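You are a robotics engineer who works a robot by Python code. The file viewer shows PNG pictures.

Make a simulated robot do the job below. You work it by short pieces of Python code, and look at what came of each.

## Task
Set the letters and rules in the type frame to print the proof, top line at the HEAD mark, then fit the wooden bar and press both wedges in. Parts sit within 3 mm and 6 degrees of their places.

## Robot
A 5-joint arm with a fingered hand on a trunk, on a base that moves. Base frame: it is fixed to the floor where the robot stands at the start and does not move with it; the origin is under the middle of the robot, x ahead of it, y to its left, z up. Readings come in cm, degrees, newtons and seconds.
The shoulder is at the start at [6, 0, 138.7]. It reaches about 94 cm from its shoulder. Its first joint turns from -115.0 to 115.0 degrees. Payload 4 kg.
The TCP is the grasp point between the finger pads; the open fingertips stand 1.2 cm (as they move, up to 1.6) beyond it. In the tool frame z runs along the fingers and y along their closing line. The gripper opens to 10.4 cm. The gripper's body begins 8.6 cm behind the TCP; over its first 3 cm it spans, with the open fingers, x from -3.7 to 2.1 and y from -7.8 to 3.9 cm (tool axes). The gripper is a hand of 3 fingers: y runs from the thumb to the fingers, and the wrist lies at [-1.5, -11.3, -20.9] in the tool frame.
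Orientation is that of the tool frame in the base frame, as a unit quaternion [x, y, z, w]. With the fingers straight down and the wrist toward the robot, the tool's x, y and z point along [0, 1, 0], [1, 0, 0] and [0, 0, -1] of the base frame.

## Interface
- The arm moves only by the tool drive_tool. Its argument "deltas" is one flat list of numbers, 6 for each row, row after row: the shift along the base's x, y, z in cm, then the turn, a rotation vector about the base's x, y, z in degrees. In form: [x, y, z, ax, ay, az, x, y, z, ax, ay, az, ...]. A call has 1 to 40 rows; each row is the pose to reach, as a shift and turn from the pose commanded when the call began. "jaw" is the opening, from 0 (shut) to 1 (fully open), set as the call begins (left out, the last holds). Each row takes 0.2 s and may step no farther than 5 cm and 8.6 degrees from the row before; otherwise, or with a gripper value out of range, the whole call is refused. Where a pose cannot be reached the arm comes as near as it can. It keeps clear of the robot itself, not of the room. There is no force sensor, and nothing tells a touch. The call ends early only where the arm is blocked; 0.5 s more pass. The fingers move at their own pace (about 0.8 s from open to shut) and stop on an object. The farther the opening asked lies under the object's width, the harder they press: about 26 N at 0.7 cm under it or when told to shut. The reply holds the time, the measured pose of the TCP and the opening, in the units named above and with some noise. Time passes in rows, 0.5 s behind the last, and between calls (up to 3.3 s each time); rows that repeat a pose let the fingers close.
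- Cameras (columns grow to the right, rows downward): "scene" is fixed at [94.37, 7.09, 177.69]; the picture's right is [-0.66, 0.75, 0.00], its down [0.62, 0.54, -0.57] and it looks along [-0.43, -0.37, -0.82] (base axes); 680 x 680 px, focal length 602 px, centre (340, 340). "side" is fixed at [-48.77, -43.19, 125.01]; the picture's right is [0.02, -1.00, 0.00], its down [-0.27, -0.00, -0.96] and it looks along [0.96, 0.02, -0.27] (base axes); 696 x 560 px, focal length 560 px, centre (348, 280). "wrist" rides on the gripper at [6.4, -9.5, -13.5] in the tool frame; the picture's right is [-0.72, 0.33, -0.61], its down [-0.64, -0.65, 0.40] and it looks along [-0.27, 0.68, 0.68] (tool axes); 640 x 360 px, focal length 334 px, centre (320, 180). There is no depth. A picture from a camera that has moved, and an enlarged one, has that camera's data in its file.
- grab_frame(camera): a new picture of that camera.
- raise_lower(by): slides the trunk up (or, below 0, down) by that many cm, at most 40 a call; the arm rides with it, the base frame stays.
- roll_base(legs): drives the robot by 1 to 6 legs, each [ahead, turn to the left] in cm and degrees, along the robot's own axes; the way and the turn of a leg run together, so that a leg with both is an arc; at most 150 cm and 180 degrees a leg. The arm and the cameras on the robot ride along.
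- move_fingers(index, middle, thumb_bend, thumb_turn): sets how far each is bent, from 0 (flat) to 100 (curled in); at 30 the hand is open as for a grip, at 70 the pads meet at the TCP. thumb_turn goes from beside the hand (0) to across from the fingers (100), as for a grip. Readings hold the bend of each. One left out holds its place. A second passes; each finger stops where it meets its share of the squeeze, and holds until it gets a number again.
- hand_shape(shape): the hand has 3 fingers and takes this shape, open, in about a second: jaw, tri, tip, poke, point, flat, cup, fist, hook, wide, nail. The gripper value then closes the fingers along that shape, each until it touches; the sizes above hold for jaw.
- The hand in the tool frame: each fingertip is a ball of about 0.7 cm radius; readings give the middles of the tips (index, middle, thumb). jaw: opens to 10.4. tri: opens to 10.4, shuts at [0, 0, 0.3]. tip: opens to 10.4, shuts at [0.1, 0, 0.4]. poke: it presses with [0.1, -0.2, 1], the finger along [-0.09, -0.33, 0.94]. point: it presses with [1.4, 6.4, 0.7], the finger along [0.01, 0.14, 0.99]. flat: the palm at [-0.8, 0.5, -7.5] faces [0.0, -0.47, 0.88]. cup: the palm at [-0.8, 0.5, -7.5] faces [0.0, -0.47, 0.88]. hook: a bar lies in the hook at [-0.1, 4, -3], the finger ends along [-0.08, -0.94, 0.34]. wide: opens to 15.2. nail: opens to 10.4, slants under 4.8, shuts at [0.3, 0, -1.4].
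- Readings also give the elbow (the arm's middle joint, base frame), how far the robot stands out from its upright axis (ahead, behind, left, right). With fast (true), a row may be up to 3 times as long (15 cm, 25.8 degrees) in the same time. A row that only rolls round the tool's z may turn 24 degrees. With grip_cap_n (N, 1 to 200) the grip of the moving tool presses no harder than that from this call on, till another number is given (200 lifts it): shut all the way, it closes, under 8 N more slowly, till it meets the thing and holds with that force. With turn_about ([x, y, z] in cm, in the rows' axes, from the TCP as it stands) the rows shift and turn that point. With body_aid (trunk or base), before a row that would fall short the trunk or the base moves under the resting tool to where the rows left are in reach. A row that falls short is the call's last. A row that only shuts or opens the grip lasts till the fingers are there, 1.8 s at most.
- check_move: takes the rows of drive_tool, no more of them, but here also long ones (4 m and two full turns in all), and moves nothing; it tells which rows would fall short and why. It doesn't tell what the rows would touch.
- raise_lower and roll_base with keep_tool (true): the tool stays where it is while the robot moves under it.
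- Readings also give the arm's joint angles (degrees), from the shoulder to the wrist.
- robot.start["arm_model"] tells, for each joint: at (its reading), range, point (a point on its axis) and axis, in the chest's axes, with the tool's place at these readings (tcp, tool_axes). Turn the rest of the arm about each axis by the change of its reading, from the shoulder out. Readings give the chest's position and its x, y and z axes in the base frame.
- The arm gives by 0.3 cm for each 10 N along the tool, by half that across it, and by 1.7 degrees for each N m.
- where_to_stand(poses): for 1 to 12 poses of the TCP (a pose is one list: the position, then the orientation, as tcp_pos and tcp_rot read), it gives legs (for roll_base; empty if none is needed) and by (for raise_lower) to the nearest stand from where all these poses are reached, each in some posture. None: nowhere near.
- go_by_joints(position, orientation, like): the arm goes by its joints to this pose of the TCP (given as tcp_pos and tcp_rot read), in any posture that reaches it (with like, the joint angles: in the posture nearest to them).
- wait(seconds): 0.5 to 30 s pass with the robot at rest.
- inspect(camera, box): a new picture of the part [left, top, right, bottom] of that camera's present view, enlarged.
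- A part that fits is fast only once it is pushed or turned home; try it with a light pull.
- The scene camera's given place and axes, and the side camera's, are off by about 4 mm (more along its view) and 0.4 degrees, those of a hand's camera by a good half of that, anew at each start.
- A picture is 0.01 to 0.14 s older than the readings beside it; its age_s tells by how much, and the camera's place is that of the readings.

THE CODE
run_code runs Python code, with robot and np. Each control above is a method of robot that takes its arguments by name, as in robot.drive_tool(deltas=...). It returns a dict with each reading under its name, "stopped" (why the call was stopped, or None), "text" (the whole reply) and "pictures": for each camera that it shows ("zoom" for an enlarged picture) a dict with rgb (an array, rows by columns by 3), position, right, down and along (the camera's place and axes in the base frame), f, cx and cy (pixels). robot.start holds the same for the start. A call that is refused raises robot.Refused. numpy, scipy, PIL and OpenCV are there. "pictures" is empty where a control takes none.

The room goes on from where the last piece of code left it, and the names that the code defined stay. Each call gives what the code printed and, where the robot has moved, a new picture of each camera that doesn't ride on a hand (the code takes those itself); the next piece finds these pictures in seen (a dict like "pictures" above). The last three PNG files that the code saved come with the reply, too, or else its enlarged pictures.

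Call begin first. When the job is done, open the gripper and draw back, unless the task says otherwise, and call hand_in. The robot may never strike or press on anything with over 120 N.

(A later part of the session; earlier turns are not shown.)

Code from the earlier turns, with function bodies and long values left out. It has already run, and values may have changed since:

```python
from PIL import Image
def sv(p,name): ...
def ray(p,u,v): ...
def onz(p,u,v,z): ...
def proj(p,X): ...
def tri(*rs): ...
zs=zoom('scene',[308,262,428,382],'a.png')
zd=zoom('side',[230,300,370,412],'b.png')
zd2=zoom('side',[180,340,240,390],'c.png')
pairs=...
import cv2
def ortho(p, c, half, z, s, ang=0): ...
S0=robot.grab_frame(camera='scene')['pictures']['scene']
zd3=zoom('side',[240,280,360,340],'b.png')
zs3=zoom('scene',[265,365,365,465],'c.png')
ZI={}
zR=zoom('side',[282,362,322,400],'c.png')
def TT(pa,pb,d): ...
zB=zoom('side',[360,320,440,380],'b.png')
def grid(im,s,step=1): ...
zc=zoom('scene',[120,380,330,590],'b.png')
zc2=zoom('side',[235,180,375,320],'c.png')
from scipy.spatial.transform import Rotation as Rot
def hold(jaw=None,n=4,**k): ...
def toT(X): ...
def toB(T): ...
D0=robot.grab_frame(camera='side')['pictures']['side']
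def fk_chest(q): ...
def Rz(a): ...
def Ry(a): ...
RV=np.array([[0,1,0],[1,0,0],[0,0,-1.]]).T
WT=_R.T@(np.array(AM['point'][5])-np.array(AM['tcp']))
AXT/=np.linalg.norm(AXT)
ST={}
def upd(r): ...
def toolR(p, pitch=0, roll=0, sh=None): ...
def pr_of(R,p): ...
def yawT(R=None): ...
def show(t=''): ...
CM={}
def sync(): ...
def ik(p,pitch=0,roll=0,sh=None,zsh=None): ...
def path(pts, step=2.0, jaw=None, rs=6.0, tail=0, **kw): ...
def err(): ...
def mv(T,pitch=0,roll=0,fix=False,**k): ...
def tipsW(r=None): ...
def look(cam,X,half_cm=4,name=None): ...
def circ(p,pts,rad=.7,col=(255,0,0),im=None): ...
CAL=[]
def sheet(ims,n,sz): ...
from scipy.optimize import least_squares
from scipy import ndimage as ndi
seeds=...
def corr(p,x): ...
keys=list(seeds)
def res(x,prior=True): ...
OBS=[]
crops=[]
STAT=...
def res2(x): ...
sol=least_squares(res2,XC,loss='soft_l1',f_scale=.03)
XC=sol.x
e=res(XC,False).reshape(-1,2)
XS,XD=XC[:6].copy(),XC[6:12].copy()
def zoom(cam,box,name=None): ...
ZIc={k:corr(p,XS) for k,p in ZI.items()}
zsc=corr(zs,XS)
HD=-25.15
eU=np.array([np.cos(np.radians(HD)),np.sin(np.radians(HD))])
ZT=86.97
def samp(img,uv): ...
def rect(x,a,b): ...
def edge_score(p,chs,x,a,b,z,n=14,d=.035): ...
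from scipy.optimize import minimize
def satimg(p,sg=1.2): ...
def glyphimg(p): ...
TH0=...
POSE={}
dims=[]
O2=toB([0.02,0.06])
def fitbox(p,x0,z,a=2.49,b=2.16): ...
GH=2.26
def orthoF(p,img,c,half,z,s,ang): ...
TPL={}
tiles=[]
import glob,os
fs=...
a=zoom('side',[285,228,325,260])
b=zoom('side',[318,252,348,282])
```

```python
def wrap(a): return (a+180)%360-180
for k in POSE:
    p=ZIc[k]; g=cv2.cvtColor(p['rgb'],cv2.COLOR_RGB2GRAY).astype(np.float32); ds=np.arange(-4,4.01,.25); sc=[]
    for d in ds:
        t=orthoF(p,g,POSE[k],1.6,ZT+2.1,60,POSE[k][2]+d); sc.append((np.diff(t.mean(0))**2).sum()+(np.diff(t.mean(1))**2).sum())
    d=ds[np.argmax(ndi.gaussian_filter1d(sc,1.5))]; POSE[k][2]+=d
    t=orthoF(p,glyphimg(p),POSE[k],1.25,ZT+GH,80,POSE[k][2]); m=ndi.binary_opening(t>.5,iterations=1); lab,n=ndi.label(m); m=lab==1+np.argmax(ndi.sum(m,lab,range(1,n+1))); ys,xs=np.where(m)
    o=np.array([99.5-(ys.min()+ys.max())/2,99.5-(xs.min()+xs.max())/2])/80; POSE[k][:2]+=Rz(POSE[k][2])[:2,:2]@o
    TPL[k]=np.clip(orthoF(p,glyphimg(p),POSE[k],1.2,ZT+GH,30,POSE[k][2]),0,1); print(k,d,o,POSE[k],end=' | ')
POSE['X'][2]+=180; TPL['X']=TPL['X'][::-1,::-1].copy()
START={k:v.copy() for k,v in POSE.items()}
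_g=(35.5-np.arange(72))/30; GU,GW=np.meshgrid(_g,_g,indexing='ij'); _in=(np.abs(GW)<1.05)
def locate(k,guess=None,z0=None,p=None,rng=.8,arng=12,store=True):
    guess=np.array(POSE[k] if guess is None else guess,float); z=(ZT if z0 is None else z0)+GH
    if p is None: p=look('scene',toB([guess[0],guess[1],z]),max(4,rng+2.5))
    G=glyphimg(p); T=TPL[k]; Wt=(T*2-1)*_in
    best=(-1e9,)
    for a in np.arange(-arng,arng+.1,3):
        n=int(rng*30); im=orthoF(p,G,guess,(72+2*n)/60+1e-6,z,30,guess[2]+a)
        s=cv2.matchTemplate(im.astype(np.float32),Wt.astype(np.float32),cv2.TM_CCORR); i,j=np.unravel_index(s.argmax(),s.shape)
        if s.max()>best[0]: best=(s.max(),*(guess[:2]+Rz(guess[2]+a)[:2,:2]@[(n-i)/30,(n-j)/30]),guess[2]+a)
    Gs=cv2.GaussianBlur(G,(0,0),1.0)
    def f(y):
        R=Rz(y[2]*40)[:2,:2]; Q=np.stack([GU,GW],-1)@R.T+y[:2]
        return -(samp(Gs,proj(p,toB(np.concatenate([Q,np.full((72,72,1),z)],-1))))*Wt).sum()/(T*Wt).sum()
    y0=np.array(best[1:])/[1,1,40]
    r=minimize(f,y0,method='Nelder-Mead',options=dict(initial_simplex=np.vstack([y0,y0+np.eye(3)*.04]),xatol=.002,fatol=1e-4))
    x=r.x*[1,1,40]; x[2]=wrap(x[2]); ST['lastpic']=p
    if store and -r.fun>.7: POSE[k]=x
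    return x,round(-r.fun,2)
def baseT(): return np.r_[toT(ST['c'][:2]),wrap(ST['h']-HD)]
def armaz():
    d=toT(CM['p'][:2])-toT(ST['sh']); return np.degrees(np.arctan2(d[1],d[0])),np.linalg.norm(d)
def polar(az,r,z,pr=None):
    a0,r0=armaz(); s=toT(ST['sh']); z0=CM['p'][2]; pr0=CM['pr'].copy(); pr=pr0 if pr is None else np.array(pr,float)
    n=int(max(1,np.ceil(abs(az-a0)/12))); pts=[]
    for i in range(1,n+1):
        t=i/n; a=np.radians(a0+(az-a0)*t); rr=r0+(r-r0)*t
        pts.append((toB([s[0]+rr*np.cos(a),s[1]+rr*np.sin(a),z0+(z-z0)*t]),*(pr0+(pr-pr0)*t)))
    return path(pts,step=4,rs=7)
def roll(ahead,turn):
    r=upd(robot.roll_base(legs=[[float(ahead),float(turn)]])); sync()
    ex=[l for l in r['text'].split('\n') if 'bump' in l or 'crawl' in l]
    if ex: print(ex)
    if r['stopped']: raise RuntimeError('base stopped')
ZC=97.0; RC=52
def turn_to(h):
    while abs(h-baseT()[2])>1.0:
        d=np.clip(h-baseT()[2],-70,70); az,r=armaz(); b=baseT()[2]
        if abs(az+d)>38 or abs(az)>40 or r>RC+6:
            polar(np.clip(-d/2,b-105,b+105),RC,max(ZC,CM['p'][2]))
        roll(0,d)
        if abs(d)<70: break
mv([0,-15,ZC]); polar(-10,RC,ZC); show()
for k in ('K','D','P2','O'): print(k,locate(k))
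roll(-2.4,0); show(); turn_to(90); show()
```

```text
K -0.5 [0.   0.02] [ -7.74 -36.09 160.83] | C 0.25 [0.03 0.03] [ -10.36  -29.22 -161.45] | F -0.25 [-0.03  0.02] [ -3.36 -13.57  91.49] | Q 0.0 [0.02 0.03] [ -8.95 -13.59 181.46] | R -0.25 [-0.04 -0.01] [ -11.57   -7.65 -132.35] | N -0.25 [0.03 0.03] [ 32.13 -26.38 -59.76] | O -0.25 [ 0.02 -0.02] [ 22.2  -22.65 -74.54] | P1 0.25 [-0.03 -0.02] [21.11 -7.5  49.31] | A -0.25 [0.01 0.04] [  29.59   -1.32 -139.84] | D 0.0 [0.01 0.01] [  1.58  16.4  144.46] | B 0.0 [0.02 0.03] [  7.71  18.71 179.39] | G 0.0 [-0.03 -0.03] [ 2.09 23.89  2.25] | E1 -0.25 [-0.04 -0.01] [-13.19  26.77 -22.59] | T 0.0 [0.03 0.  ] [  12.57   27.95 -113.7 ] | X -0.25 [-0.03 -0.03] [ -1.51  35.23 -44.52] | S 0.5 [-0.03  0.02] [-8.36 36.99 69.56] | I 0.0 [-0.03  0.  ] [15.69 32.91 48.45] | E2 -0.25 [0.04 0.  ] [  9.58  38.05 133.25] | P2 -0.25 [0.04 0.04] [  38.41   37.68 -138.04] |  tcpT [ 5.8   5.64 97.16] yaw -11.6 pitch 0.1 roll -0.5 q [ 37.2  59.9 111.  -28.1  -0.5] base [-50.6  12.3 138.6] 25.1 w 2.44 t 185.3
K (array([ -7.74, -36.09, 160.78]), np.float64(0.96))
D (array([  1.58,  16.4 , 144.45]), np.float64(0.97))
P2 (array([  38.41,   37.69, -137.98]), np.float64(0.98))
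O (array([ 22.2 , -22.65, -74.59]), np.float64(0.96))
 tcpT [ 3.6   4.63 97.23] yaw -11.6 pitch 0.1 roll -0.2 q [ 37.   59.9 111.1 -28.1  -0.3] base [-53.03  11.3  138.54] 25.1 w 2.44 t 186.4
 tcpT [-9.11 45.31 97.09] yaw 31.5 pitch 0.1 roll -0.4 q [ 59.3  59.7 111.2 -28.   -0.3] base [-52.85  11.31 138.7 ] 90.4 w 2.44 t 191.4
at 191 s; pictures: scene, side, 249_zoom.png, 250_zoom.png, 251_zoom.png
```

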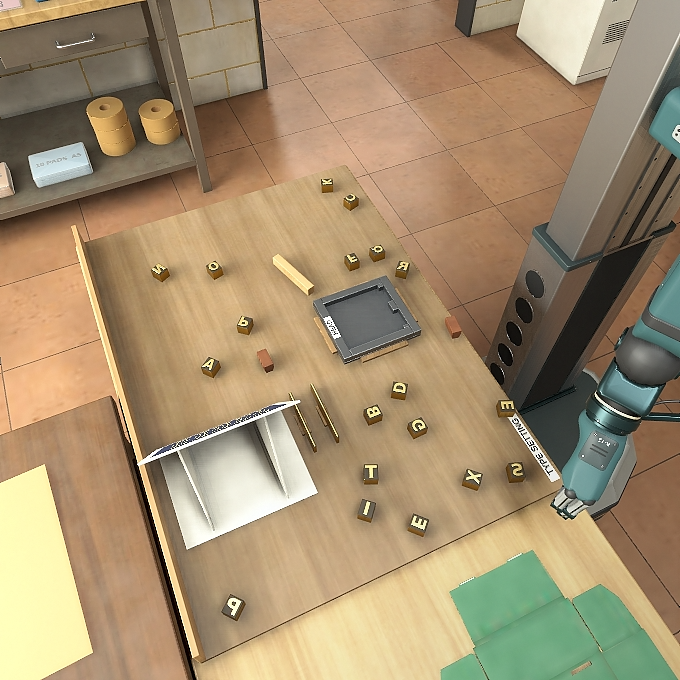

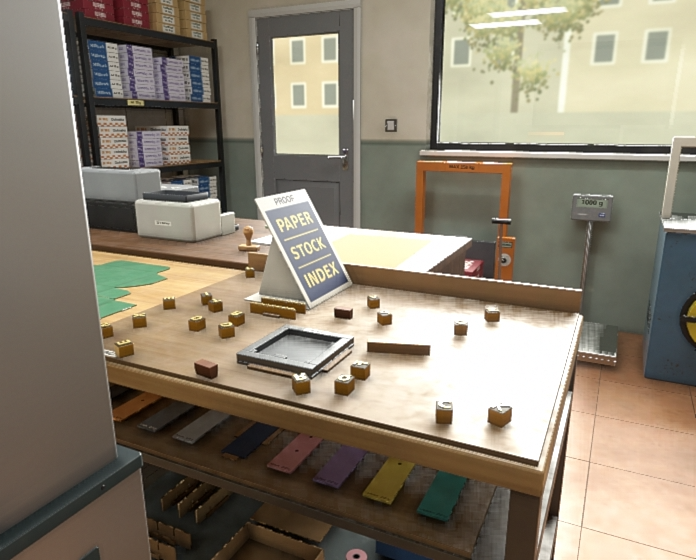

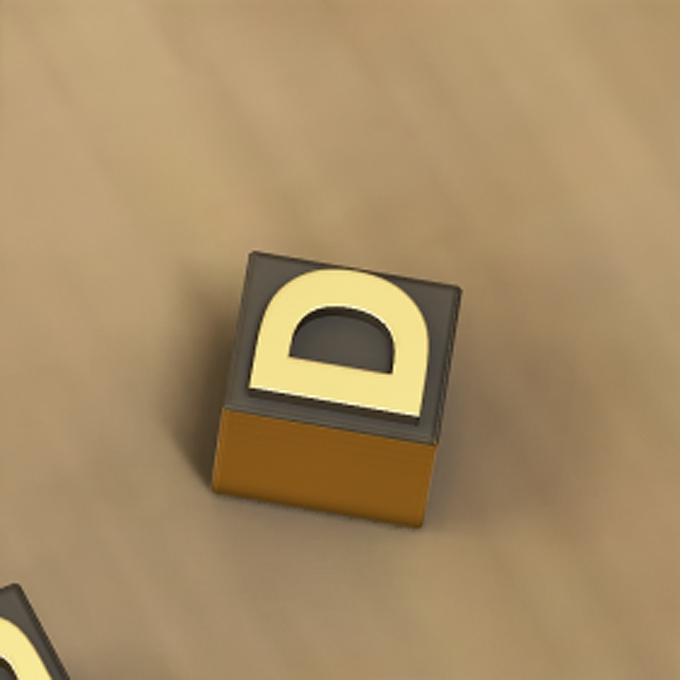

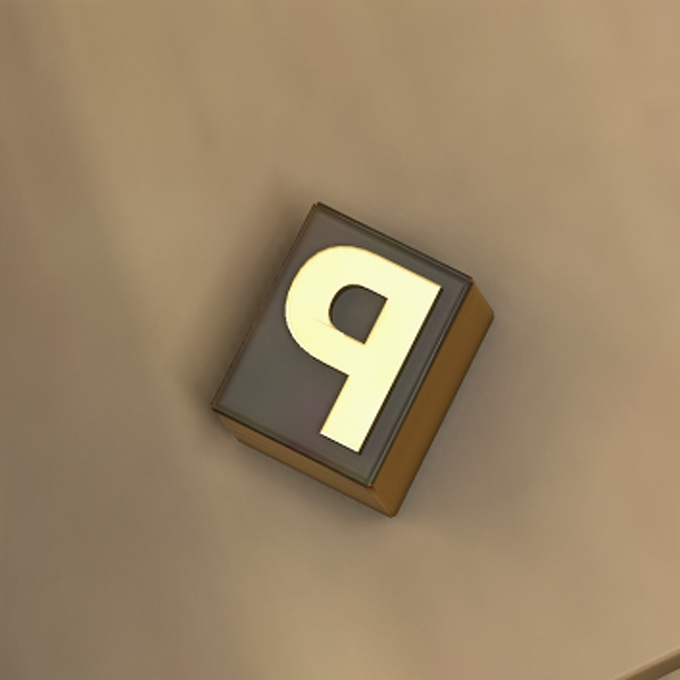

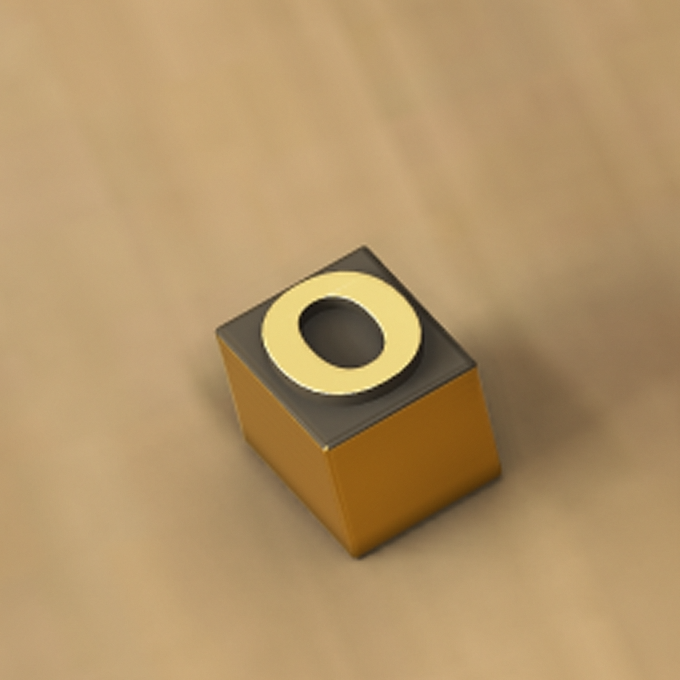

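```python
ims=[robot.grab_frame(camera='wrist')['pictures']['wrist']]
polar(60,50,100); ims.append(robot.grab_frame(camera='wrist')['pictures']['wrist'])
polar(85,50,100); ims.append(robot.grab_frame(camera='wrist')['pictures']['wrist'])
polar(85,52,103,(15,0)); ims.append(robot.grab_frame(camera='wrist')['pictures']['wrist'])
polar(30,52,97,(0,0))
sheet([i['rgb'] for i in ims],2,(640,360)).save('a.png')
o=[ortho(i,toB([-50,90]),90,0,3,HD) for i in ims[1:]]
for im in o:
    for U in range(-140,41,20): v=int((40-U)*3); cv2.putText(im,str(U),(2,v+4),0,.4,(255,0,0),1)
    for W in range(0,181,20): u=int((180-W)*3); cv2.putText(im,str(W),(u-8,535),0,.4,(255,0,0),1)
sheet(o,3,(540,540)).save('b.png')
```

```text
at 200 s; pictures: scene, side, a.png, b.png
```

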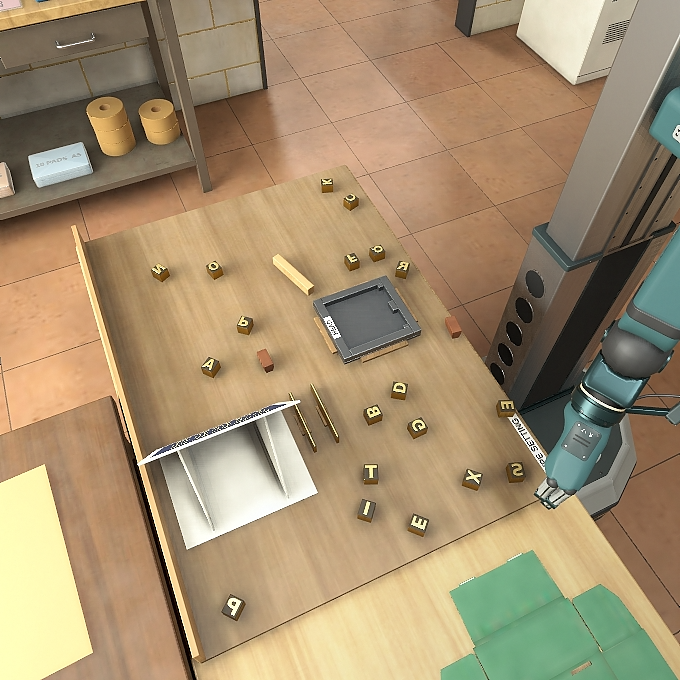

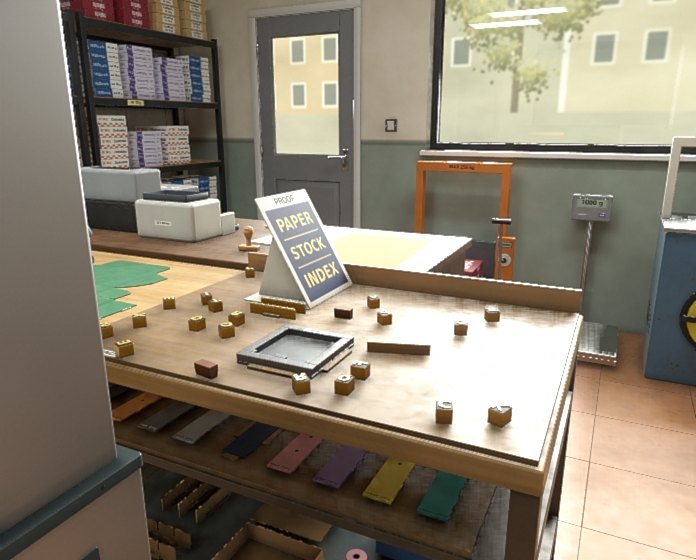

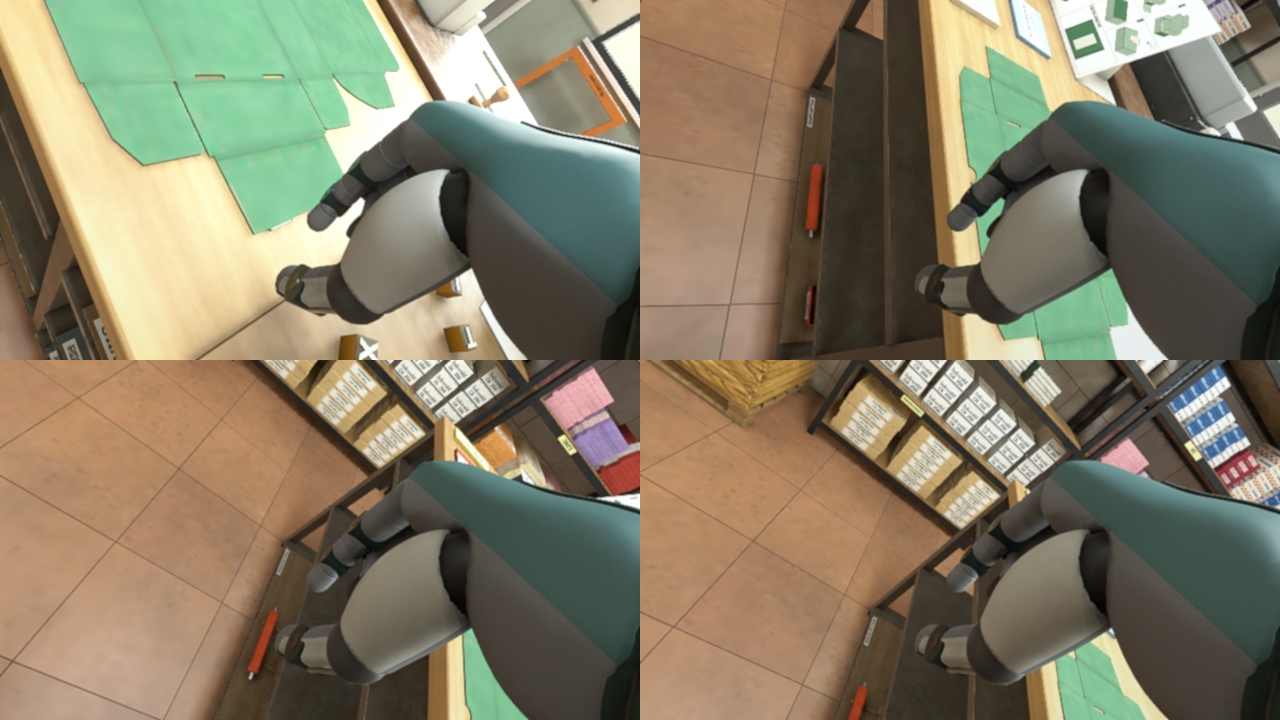

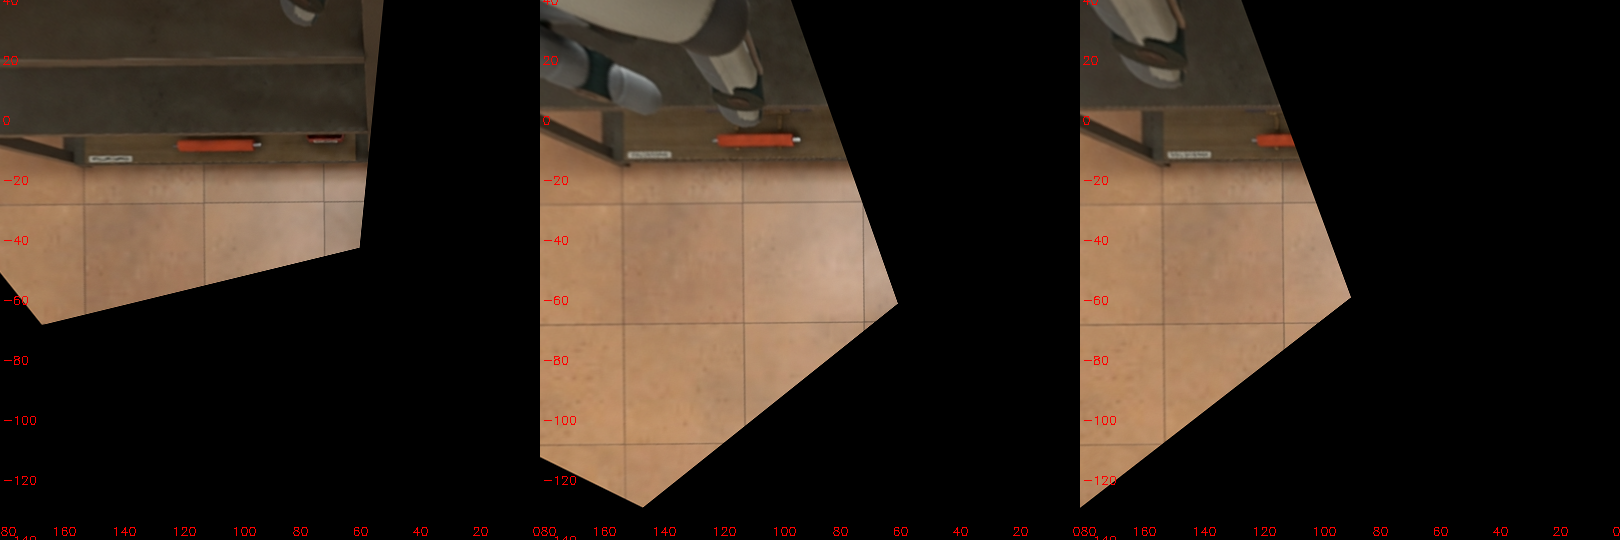

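```python
from scipy.optimize import brentq
UB=-52.5
def Rloc(pitch,roll): return Ry(-pitch)@RV@Rot.from_rotvec(AXT*np.radians(roll)).as_matrix()
def level(roll):
    pi=brentq(lambda p:Rloc(p,roll)[2,1],-20,50); R=Rloc(pi,roll); return pi,np.degrees(np.arctan2(R[1,1],R[0,1]))
def psi2pr(psi):
    if abs(psi)<1e-6: return (0.,0.)
    ro=brentq(lambda r:level(r)[1]-psi,-60,60); return (level(ro)[0],ro)
PAX=np.degrees(np.arctan2(AXT[1],AXT[2]))
def mirror(pr): return (-2*PAX-pr[0],pr[1]-180*np.sign(pr[1]))
def needW(T,yaw,pr,shU):
    R=Rloc(*pr); psi=np.degrees(np.arctan2(R[1,1],R[0,1])); a=np.radians(wrap(yaw-psi)); off=-(R@WT)[1]
    r=(T[0]+off*np.sin(a)-shU)/np.cos(a)
    return T[1]-off*np.cos(a)-r*np.sin(a),np.degrees(a),r
def stand(T,yaw,pr=(0,0),h=None,Ub=None,tol=.45):
    Ub=UB if Ub is None else Ub
    _,az,_=needW(T,yaw,pr,Ub); b=baseT()
    if h is None:
        h=90 if b[2]>0 else -90
        if abs(az-h)>106: h=-np.sign(h)*90 if abs(az)>25 else az+np.sign(h)*100
    hr=np.radians(h)
    Ws,az,r=needW(T,yaw,pr,Ub+6*np.cos(hr)); Wc=Ws-6*np.sin(hr); d=np.array([Ub,Wc])-b[:2]
    if abs(d[1])>1.5 or abs(h)>80:
        side=(1 if h>0 else -1) if abs(h)>80 else (1 if b[2]>=0 else -1)
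        if abs(h)>80 and abs(d[1])<=1.5 and abs(abs(b[2])-90)>8: turn_to(side*90)
        for it in range(3):
            b=baseT()
            if abs(h)>80 and abs(b[2]-side*90)<8 and abs(d[1])<6:
                s=toT(ST['sh']); dw=needW(T,yaw,pr,s[0])[0]-s[1]
                if abs(dw)<tol: break
                roll(dw/np.sin(np.radians(b[2])),0); continue
            d=np.array([Ub,Wc])-b[:2]
            if abs(d[1])<1.0: break
            dev=np.clip(np.degrees(np.arctan(d[0]/d[1])),-4,4) if abs(d[1])>8 else 0
            ht=side*90-dev
            if abs(b[2]-ht)>2: turn_to(ht)
            a,rr=armaz()
            if rr*np.cos(np.radians(a))+toT(ST['sh'])[0]>10 or CM['p'][2]<ZC-3.1: polar(a,min(rr,RC+6),ZC)
            b=baseT(); roll((Wc-b[1])/np.sin(np.radians(b[2])),0); d=np.array([Ub,Wc])-baseT()[:2]
    if abs(h)<=80: turn_to(h)
    s=toT(ST['sh']); print('stand',baseT(),'yaw there %.1f want %.1f r %.1f'%(yawT(toolR(toB(T),*pr)),wrap(yaw),np.linalg.norm(np.array(T[:2])-s)))
def over(T,pr=None,z=None):
    s=toT(ST['sh']); d=np.array(T[:2])-s; polar(np.degrees(np.arctan2(d[1],d[0])),np.linalg.norm(d),ZC if z is None else z,pr)
def tuneroll(T,yaw,pr,lim=6):
    pr=np.array(pr,float)
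    if abs(pr[1])>90: return pr
    for i in range(3):
        e=wrap(yaw-yawT(toolR(toB(T),*pr))); pr[1]-=np.clip(e,-lim,lim)/.78 if i else np.clip(e,-lim,lim)/.78
        pr[0]=level(pr[1])[0]
    return pr
BALL=np.array([0.02,0,0.31])
def tcp_for(ballT,pr):
    X=toB(ballT); return toT(X-toolR(X,*pr)@BALL)
print([(p,np.round(psi2pr(p),1)) for p in (7,20,25,30,35)])
k='E1'; x=POSE[k]
stand(x,x[2],h=-90)
over(x); upd(hold(.38,4))
pr=tuneroll(x,x[2],(0,0)); print(pr)
T=tcp_for([x[0],x[1],ZT+1.45],pr)
mv(T+[0,0,3],*pr,fix=True); show()
a=look('scene',ST['p']+[0,0,-1],6); Image.fromarray(circ(a,tipsW())).save('a.png')
mv(T,*pr,step=.8,tail=1); show(); print(T)
a=look('scene',ST['p'],5); Image.fromarray(circ(a,tipsW())).save('b.png')
sv(robot.grab_frame(camera='wrist')['pictures']['wrist'],'c.png')
```

```text
[(7, array([ 0.3, -8.8])), (20, array([  2.8, -25.4])), (25, array([  4.6, -31.9])), (30, array([  7. , -38.8])), (35, array([ 10.3, -45.9]))]
stand [-52.32  47.03 -90.83] yaw there -22.1 want -22.6 r 41.7
[0.   0.65]
 tcpT [-13.21  26.83  91.85] yaw -22.5 pitch 0.0 roll 0.6 q [-68.8  67.3 122.8 -47.1   0.7] base [-52.3   47.   138.67] -90.8 w 3.83 t 226.4
 tcpT [-13.25  26.91  88.72] yaw -22.5 pitch 0.0 roll 0.6 q [-68.8  72.7 118.6 -48.2   0.7] base [-52.29  46.99 138.67] -90.8 w 3.83 t 227.6
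[-13.2   26.75  88.73]
at 228 s; pictures: scene, side, a.png, b.png, c.png
```

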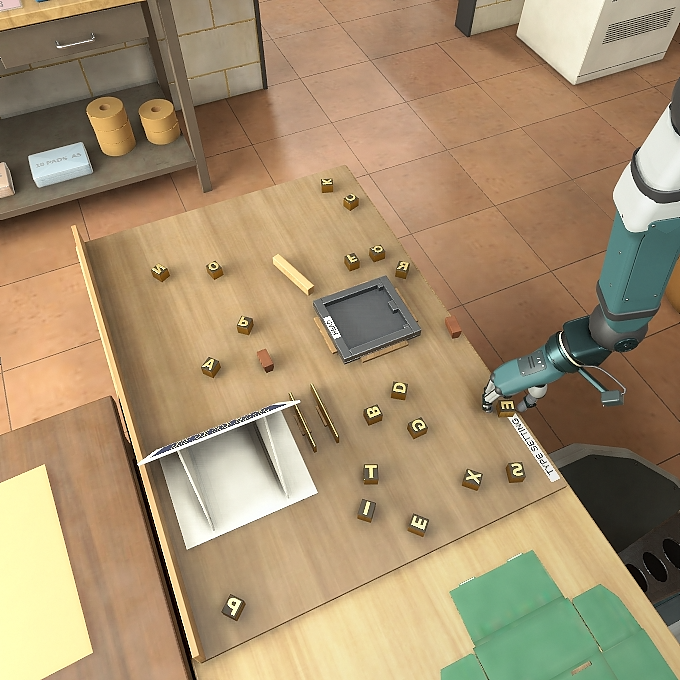

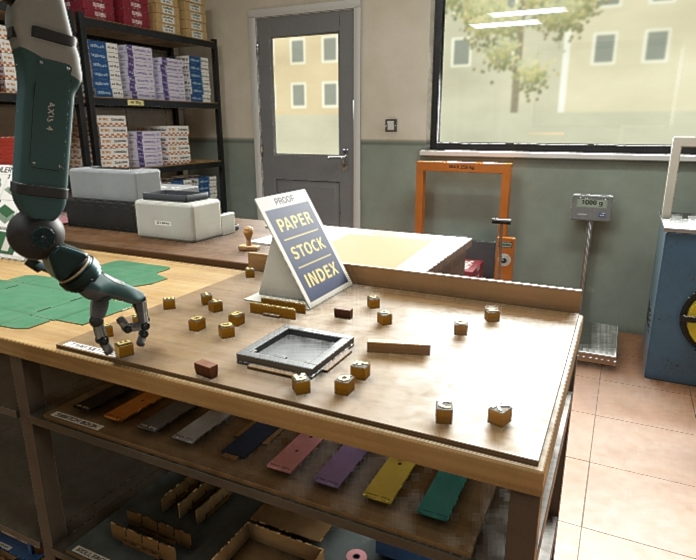

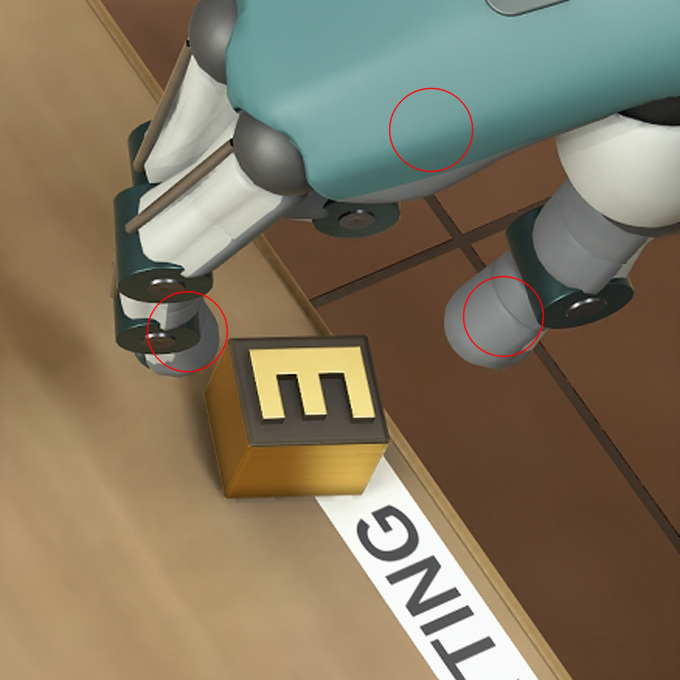

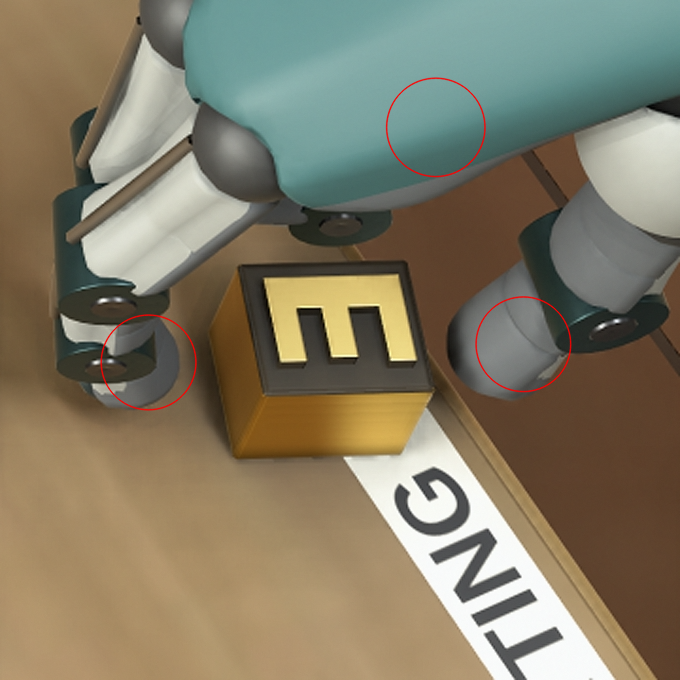

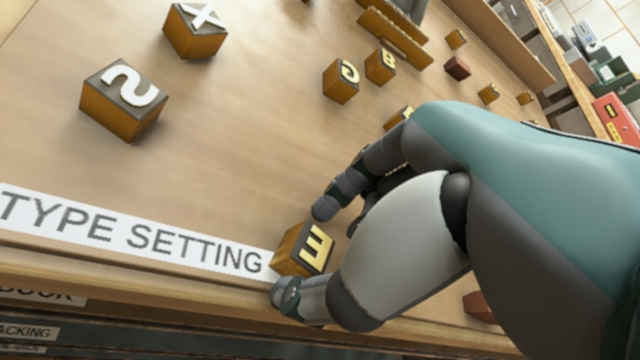

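```python
t=[]
for i in (0,1,6,16):
    C=CAL[i]; tp=C['p']+C['f']@C['R'].T
    t.append(circ(corr(C['a'],XS),tp))
for i in (0,1,6,16):
    C=CAL[i]; tp=C['p']+C['f']@C['R'].T
    t.append(cv2.copyMakeBorder(circ(corr(C['b'],XD),tp),68,68,0,0,0))
sheet(t,4,(480,480)).save('a.png')
b=look('side',ST['p'],6); Image.fromarray(circ(b,tipsW())).save('b.png')
print(ST['r']['text'])
```

```text
t: 227.6
tcp_pos: [40.01, -2.71, 88.72]
tcp_rot: [0.933, 0.361, 0.003, -0.001]
grip_width: 3.83
shape: tip
bend: [54.0, 93.0, 56.0, 100.0]
fingertips: [[0.03, 2.76, 0.43], [-0.86, -0.42, -4.77], [-0.06, -2.8, 0.32]]
joint angles: [-68.8, 72.7, 0.0, 118.6, 0.0, -48.2, 0.7]
elbow: [33.64, 2.03, 145.15]
joints allow a turn about the tool's z of: [0.0, 0.0]
trunk travel left (down, up): [-90.0, 9.0]
robot x, y, heading: [13.72, 32.22, -115.7]
stands out: [28.6, 28.6, 44.5, 32.6]
chest position: [13.21, 32.06, 138.67]
chest axes: [[-0.438, -0.899, 0.0], [0.899, -0.438, -0.0003], [0.0002, -0.0001, 1.0]]
at 228 s; pictures: a.png, b.png
```

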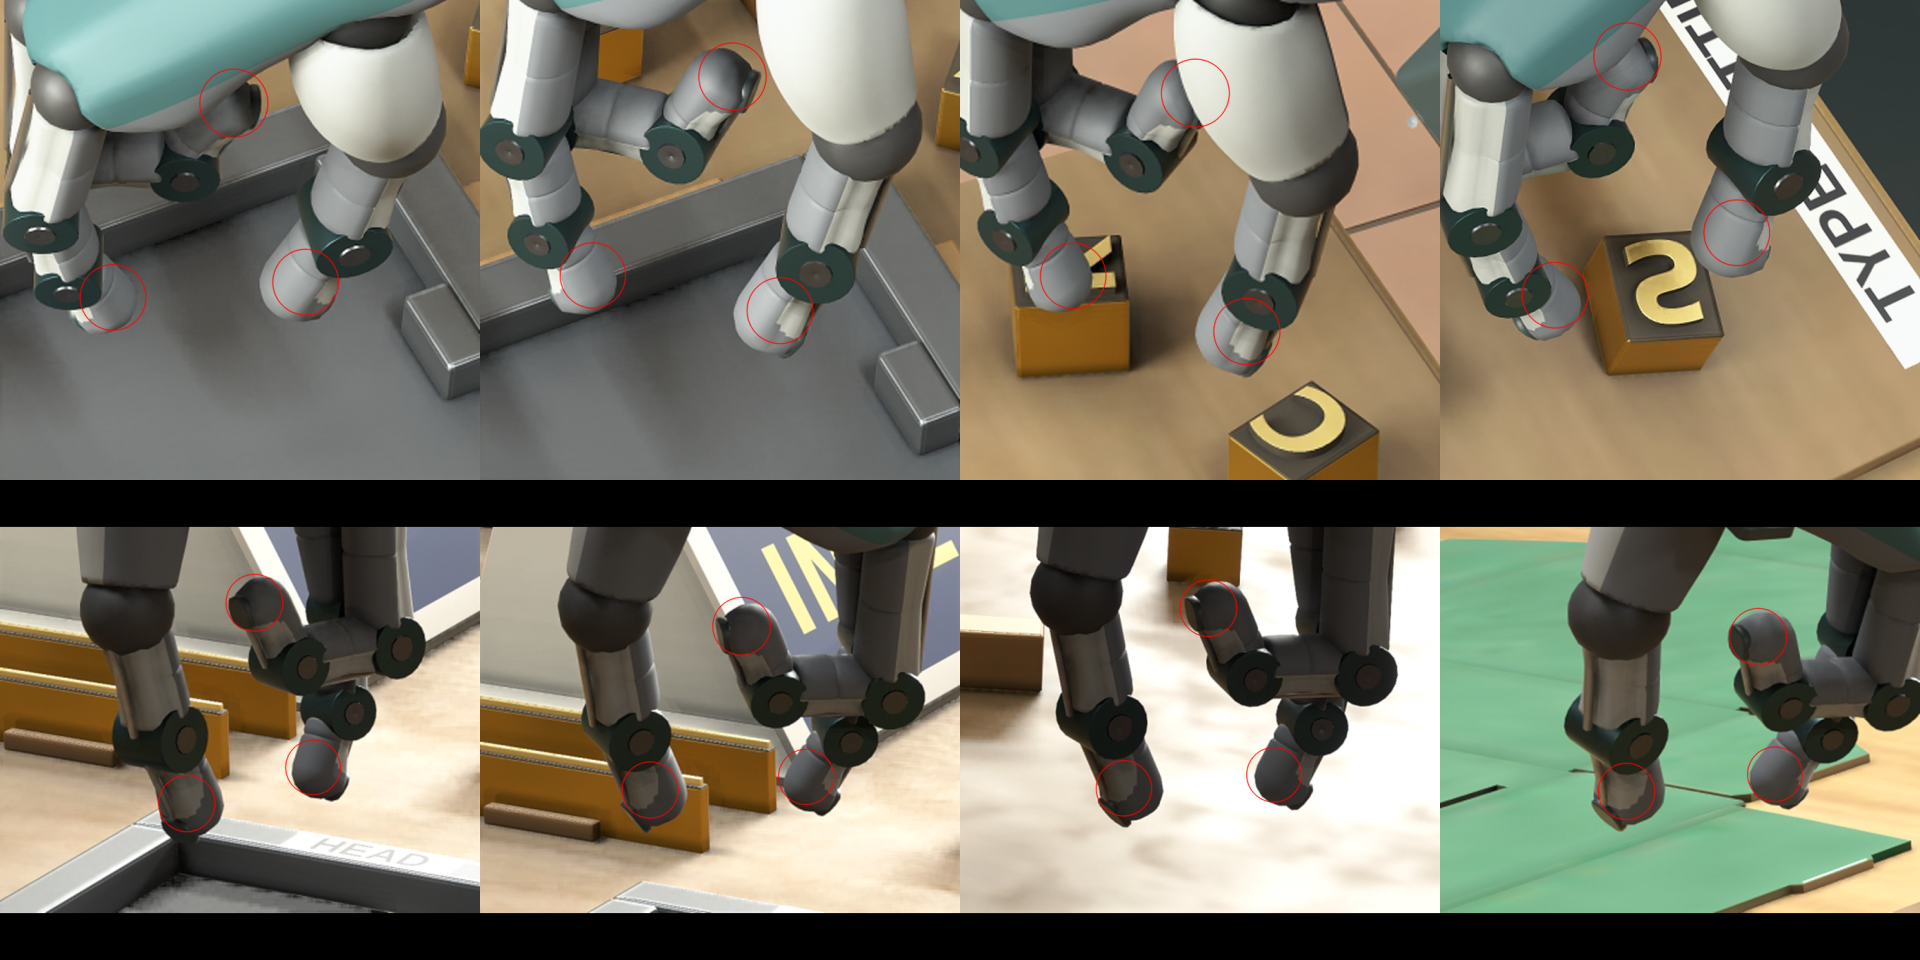

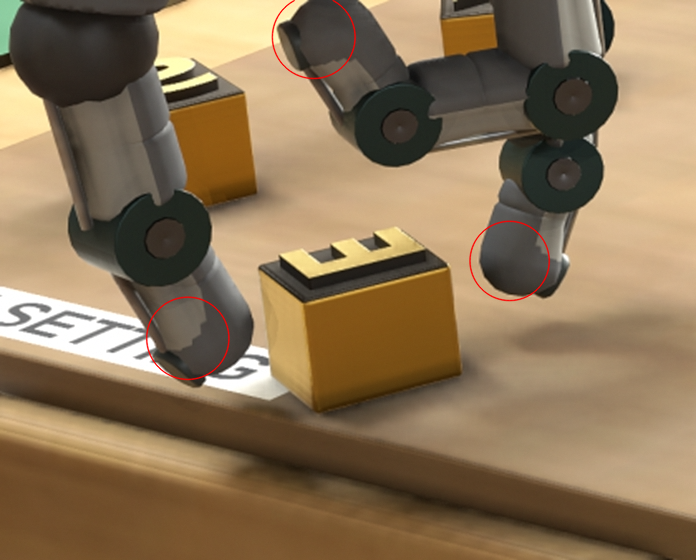

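```python
upd(hold(0,5,grip_cap_n=10)); show(); print(ST['r']['fingertips'])
x,s=locate('E1',store=False); print(x,s,x[:2]-toT(ST['p'])[:2])
a=ST['lastpic']; b=look('side',ST['p'],5)
c=toT(CM['p']); mv(c+[0,0,2],*CM['pr'],step=.6); show(); print(ST['r']['fingertips'])
x,s=locate('E1',z0=ZT+2,store=False); print(x,s,x[:2]-toT(ST['p'])[:2])
a2=ST['lastpic']; b2=look('side',ST['p'],5)
sheet([a['rgb'],a2['rgb']],2,(680,680)).save('a.png'); sheet([b['rgb'],b2['rgb']],2,(696,560)).save('b.png')
```

```text
tcpT [-13.26  26.91  88.7 ] yaw -22.5 pitch 0.0 roll 0.6 q [-68.8  72.7 118.6 -48.2   0.7] base [-52.29  46.99 138.67] -90.8 w 2.05 t 229.7
[[-0.02, 1.43, 0.4], [-0.91, -0.25, -5.58], [-0.11, -1.94, 0.34]]
[-13.17  26.76 -22.87] 0.9 [ 0.09 -0.14]
 tcpT [-13.35  26.74  90.7 ] yaw -22.5 pitch 0.0 roll 0.6 q [-68.8  69.1 121.4 -47.6   0.6] base [-52.3   46.99 138.67] -90.8 w 2.05 t 231.0
[[-0.02, 1.43, 0.4], [-0.91, -0.14, -5.8], [-0.11, -1.94, 0.34]]
[-13.24  26.73 -22.84] 0.95 [ 0.11 -0.01]
at 231 s; pictures: scene, side, a.png, b.png
```

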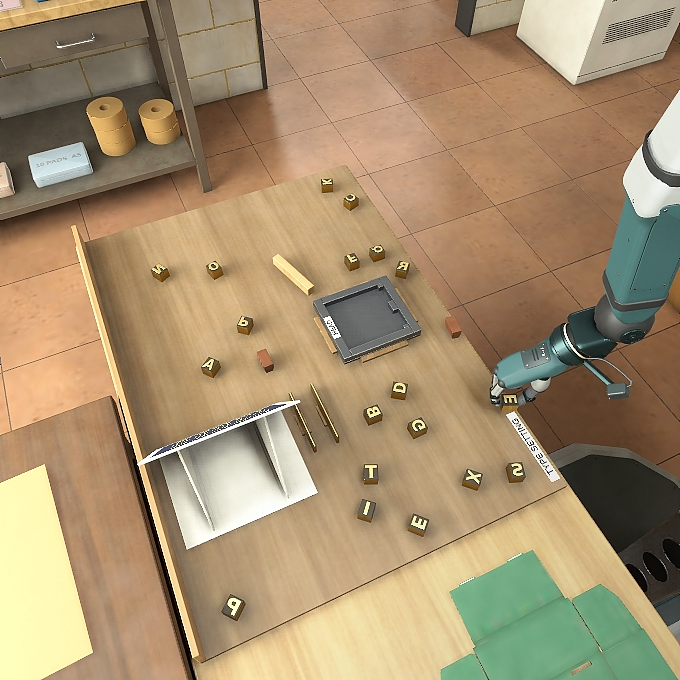

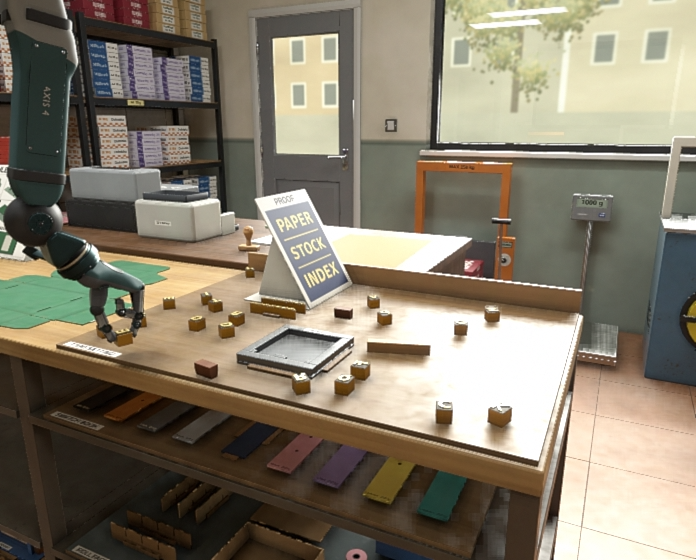

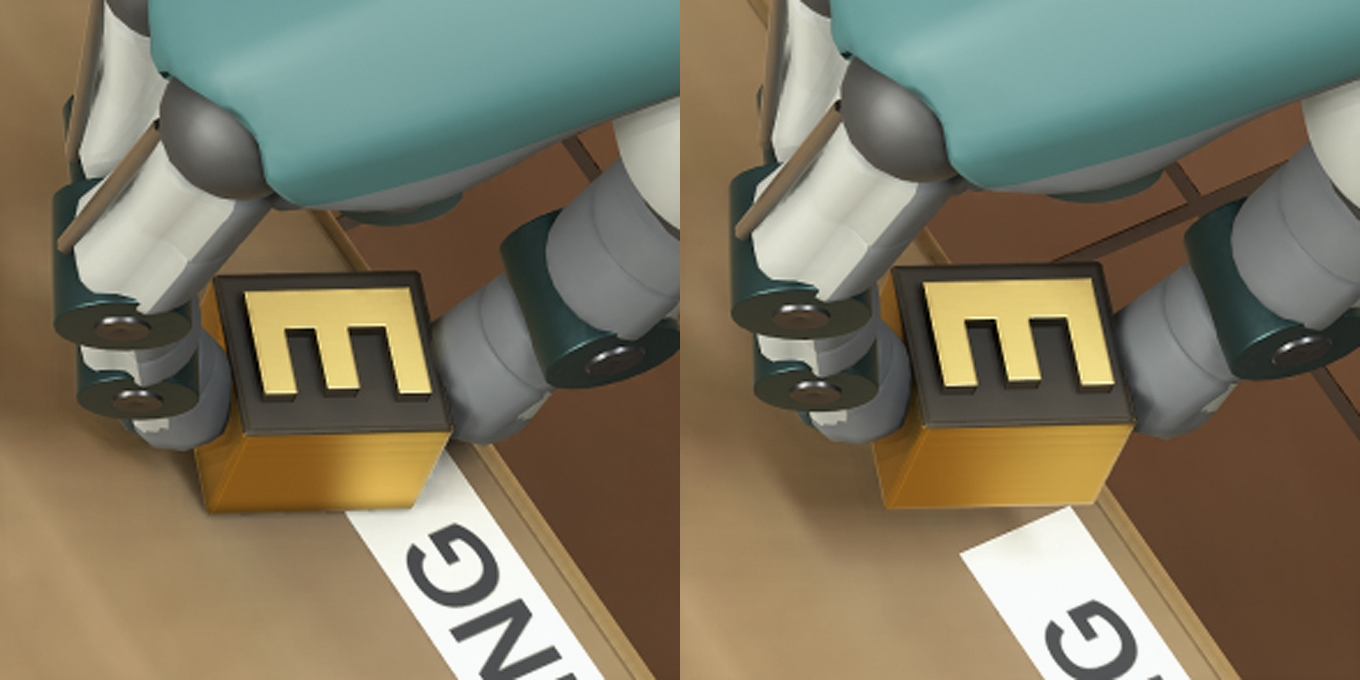

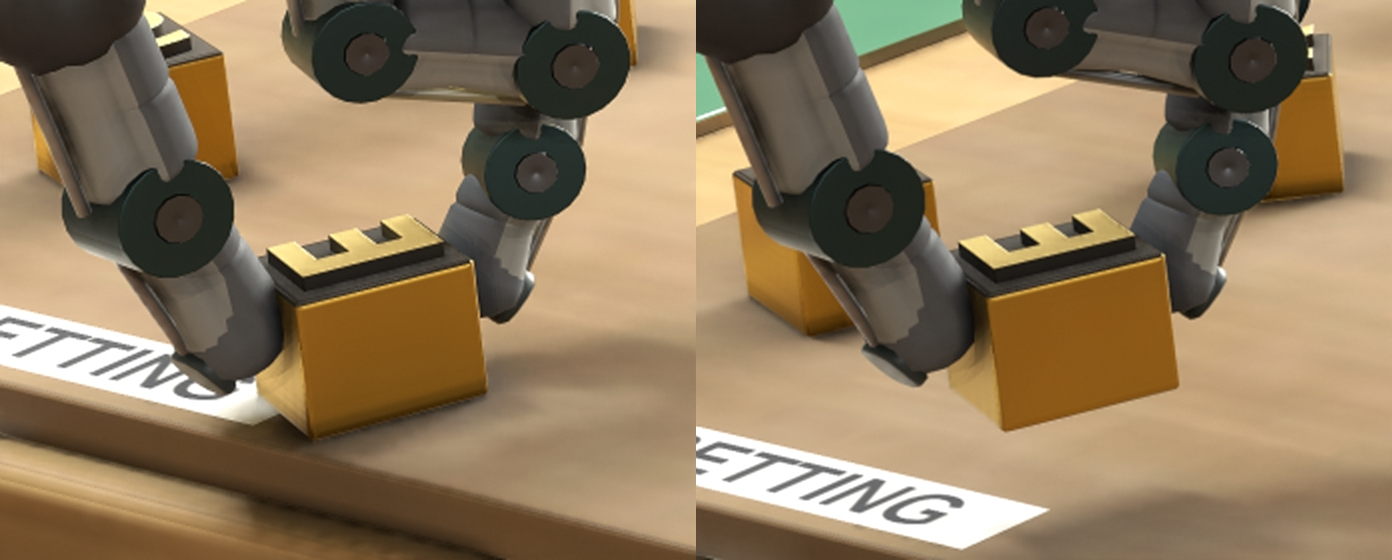

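```python
ZF=ZT+0.6
HELD={}
HELD.update(k='E1',dz=1.75,off=np.array([0.1,0.0]),dth=-0.3)
def tcpT(): return toT(CM['p'])
def rel(d,**k): return mv(tcpT()+np.array(d,float),*CM['pr'],**k)
def lift(z=None,step=2.5):
    c=tcpT(); z=ZC if z is None else z
    pts=[(toB([c[0],c[1],min(z,c[2]+2.4)]),*CM['pr'])]
    path(pts,step=.8)
    if z>c[2]+2.4: mv([c[0],c[1],z],*CM['pr'],step=step)
lift()
COL=[-4.48,-2.24,0,2.24,4.48]
tgt=np.array([3.0,COL[3],0.])
stand(tgt,0,h=-90); over(tgt,(0,0))
pr=tuneroll(tgt,0-HELD['dth'],(0,0))
mv([tgt[0]-.1,tgt[1],ZF+1.75+1.6],*pr,fix=True); show()
x,s=locate('E1',tgt,z0=ZF+1.6,store=False); print(x,s)
rel(np.r_[tgt[:2]-x[:2],-1.55],step=.5,tail=1); show()
x,s=locate('E1',tgt,z0=ZF+.05,store=False); print(x,s)
sv(look('scene',toB([2,1,89]),9),'a.png'); sv(look('side',ST['p'],6),'b.png')
```

```text
stand [-52.91   6.96 -90.83] yaw there -0.2 want 0.0 r 56.0
 tcpT [ 2.78  2.33 90.97] yaw 0.5 pitch -0.2 roll -0.7 q [-90.7  71.6  96.3 -24.7  -0.7] base [-52.82   6.9  138.7 ] -90.8 w 2.05 t 241.2
[2.9  1.99 0.53] 0.97
 tcpT [ 2.83  2.43 89.37] yaw 0.5 pitch -0.1 roll -0.5 q [-90.9  74.1  94.1 -25.   -0.5] base [-52.82   6.9  138.7 ] -90.8 w 2.05 t 242.3
[2.98 2.21 0.61] 0.97
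at 242 s; pictures: scene, side, a.png, b.png
```

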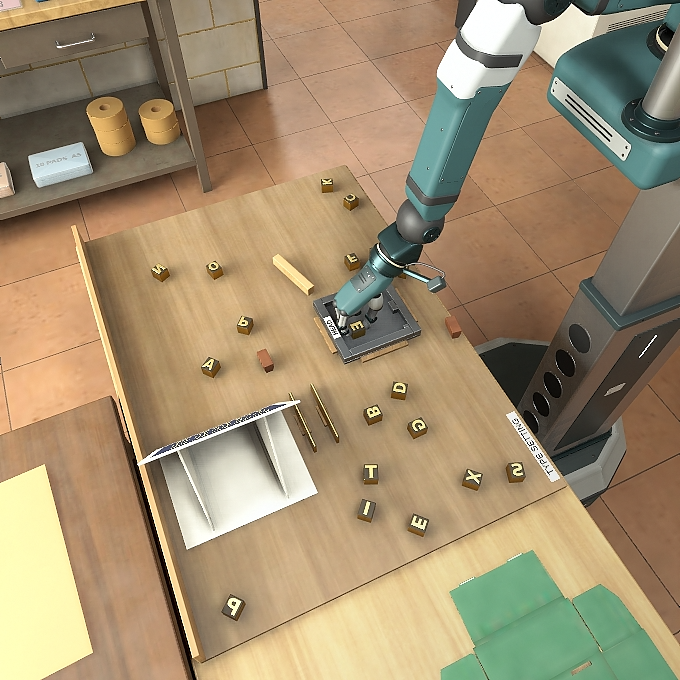

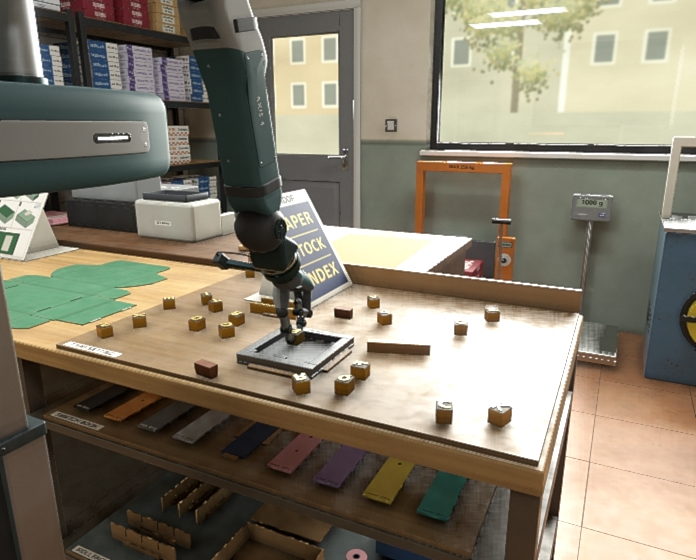

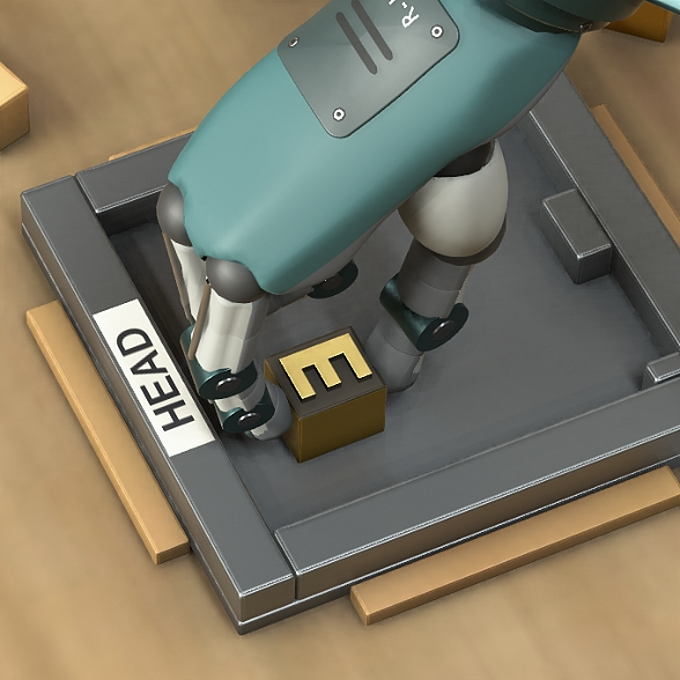

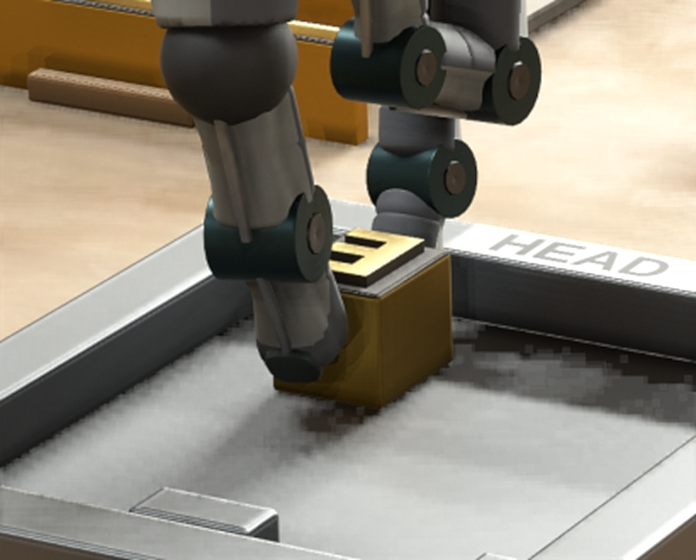

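```python
rel([0,0,-.05],tail=1)
upd(hold(.28,4)); print(ST['r']['fingertips'],ST['r']['grip_width']); print(locate('E1',tgt,z0=ZF))
a=ST['lastpic']
lift(93); print(locate('E1',tgt,z0=ZF))
upd(robot.hand_shape(shape='poke')); upd(robot.wait(seconds=.7)); print(ST['r']['fingertips'],ST['r']['bend'])
mv([0,2,94],25,0); show()
a2=look('scene',ST['p']+[0,0,2],7); b=look('side',ST['p']+[0,0,2],8)
sheet([a['rgb'],circ(a2,tipsW())],2,(680,680)).save('a.png'); Image.fromarray(circ(b,tipsW())).save('b.png'); print(toT(tipsW()))
```

```text
[[0.0, 2.17, 0.43], [-0.9, -0.44, -4.96], [-0.01, -2.19, 0.36]] 2.99
(array([2.92, 2.22, 0.89]), np.float64(0.97))
(array([2.92, 2.22, 0.86]), np.float64(0.97))
[[0.3, -0.07, 0.3], [-0.9, -0.41, -4.66], [0.62, -0.31, -4.13]] [71.0, 93.0, 100.0, 99.0]
 tcpT [-0.11  1.99 94.02] yaw -0.1 pitch 25.0 roll -0.3 q [-90.4  74.8 111.2 -67.9  -0.3] base [-52.83   6.9  138.7 ] -90.8 w 0.02 t 250.3
[[ 0.13  2.12 93.82]
 [-2.45  1.12 98.07]
 [-2.14  2.65 97.67]]
at 250 s; pictures: scene, side, a.png, b.png
```

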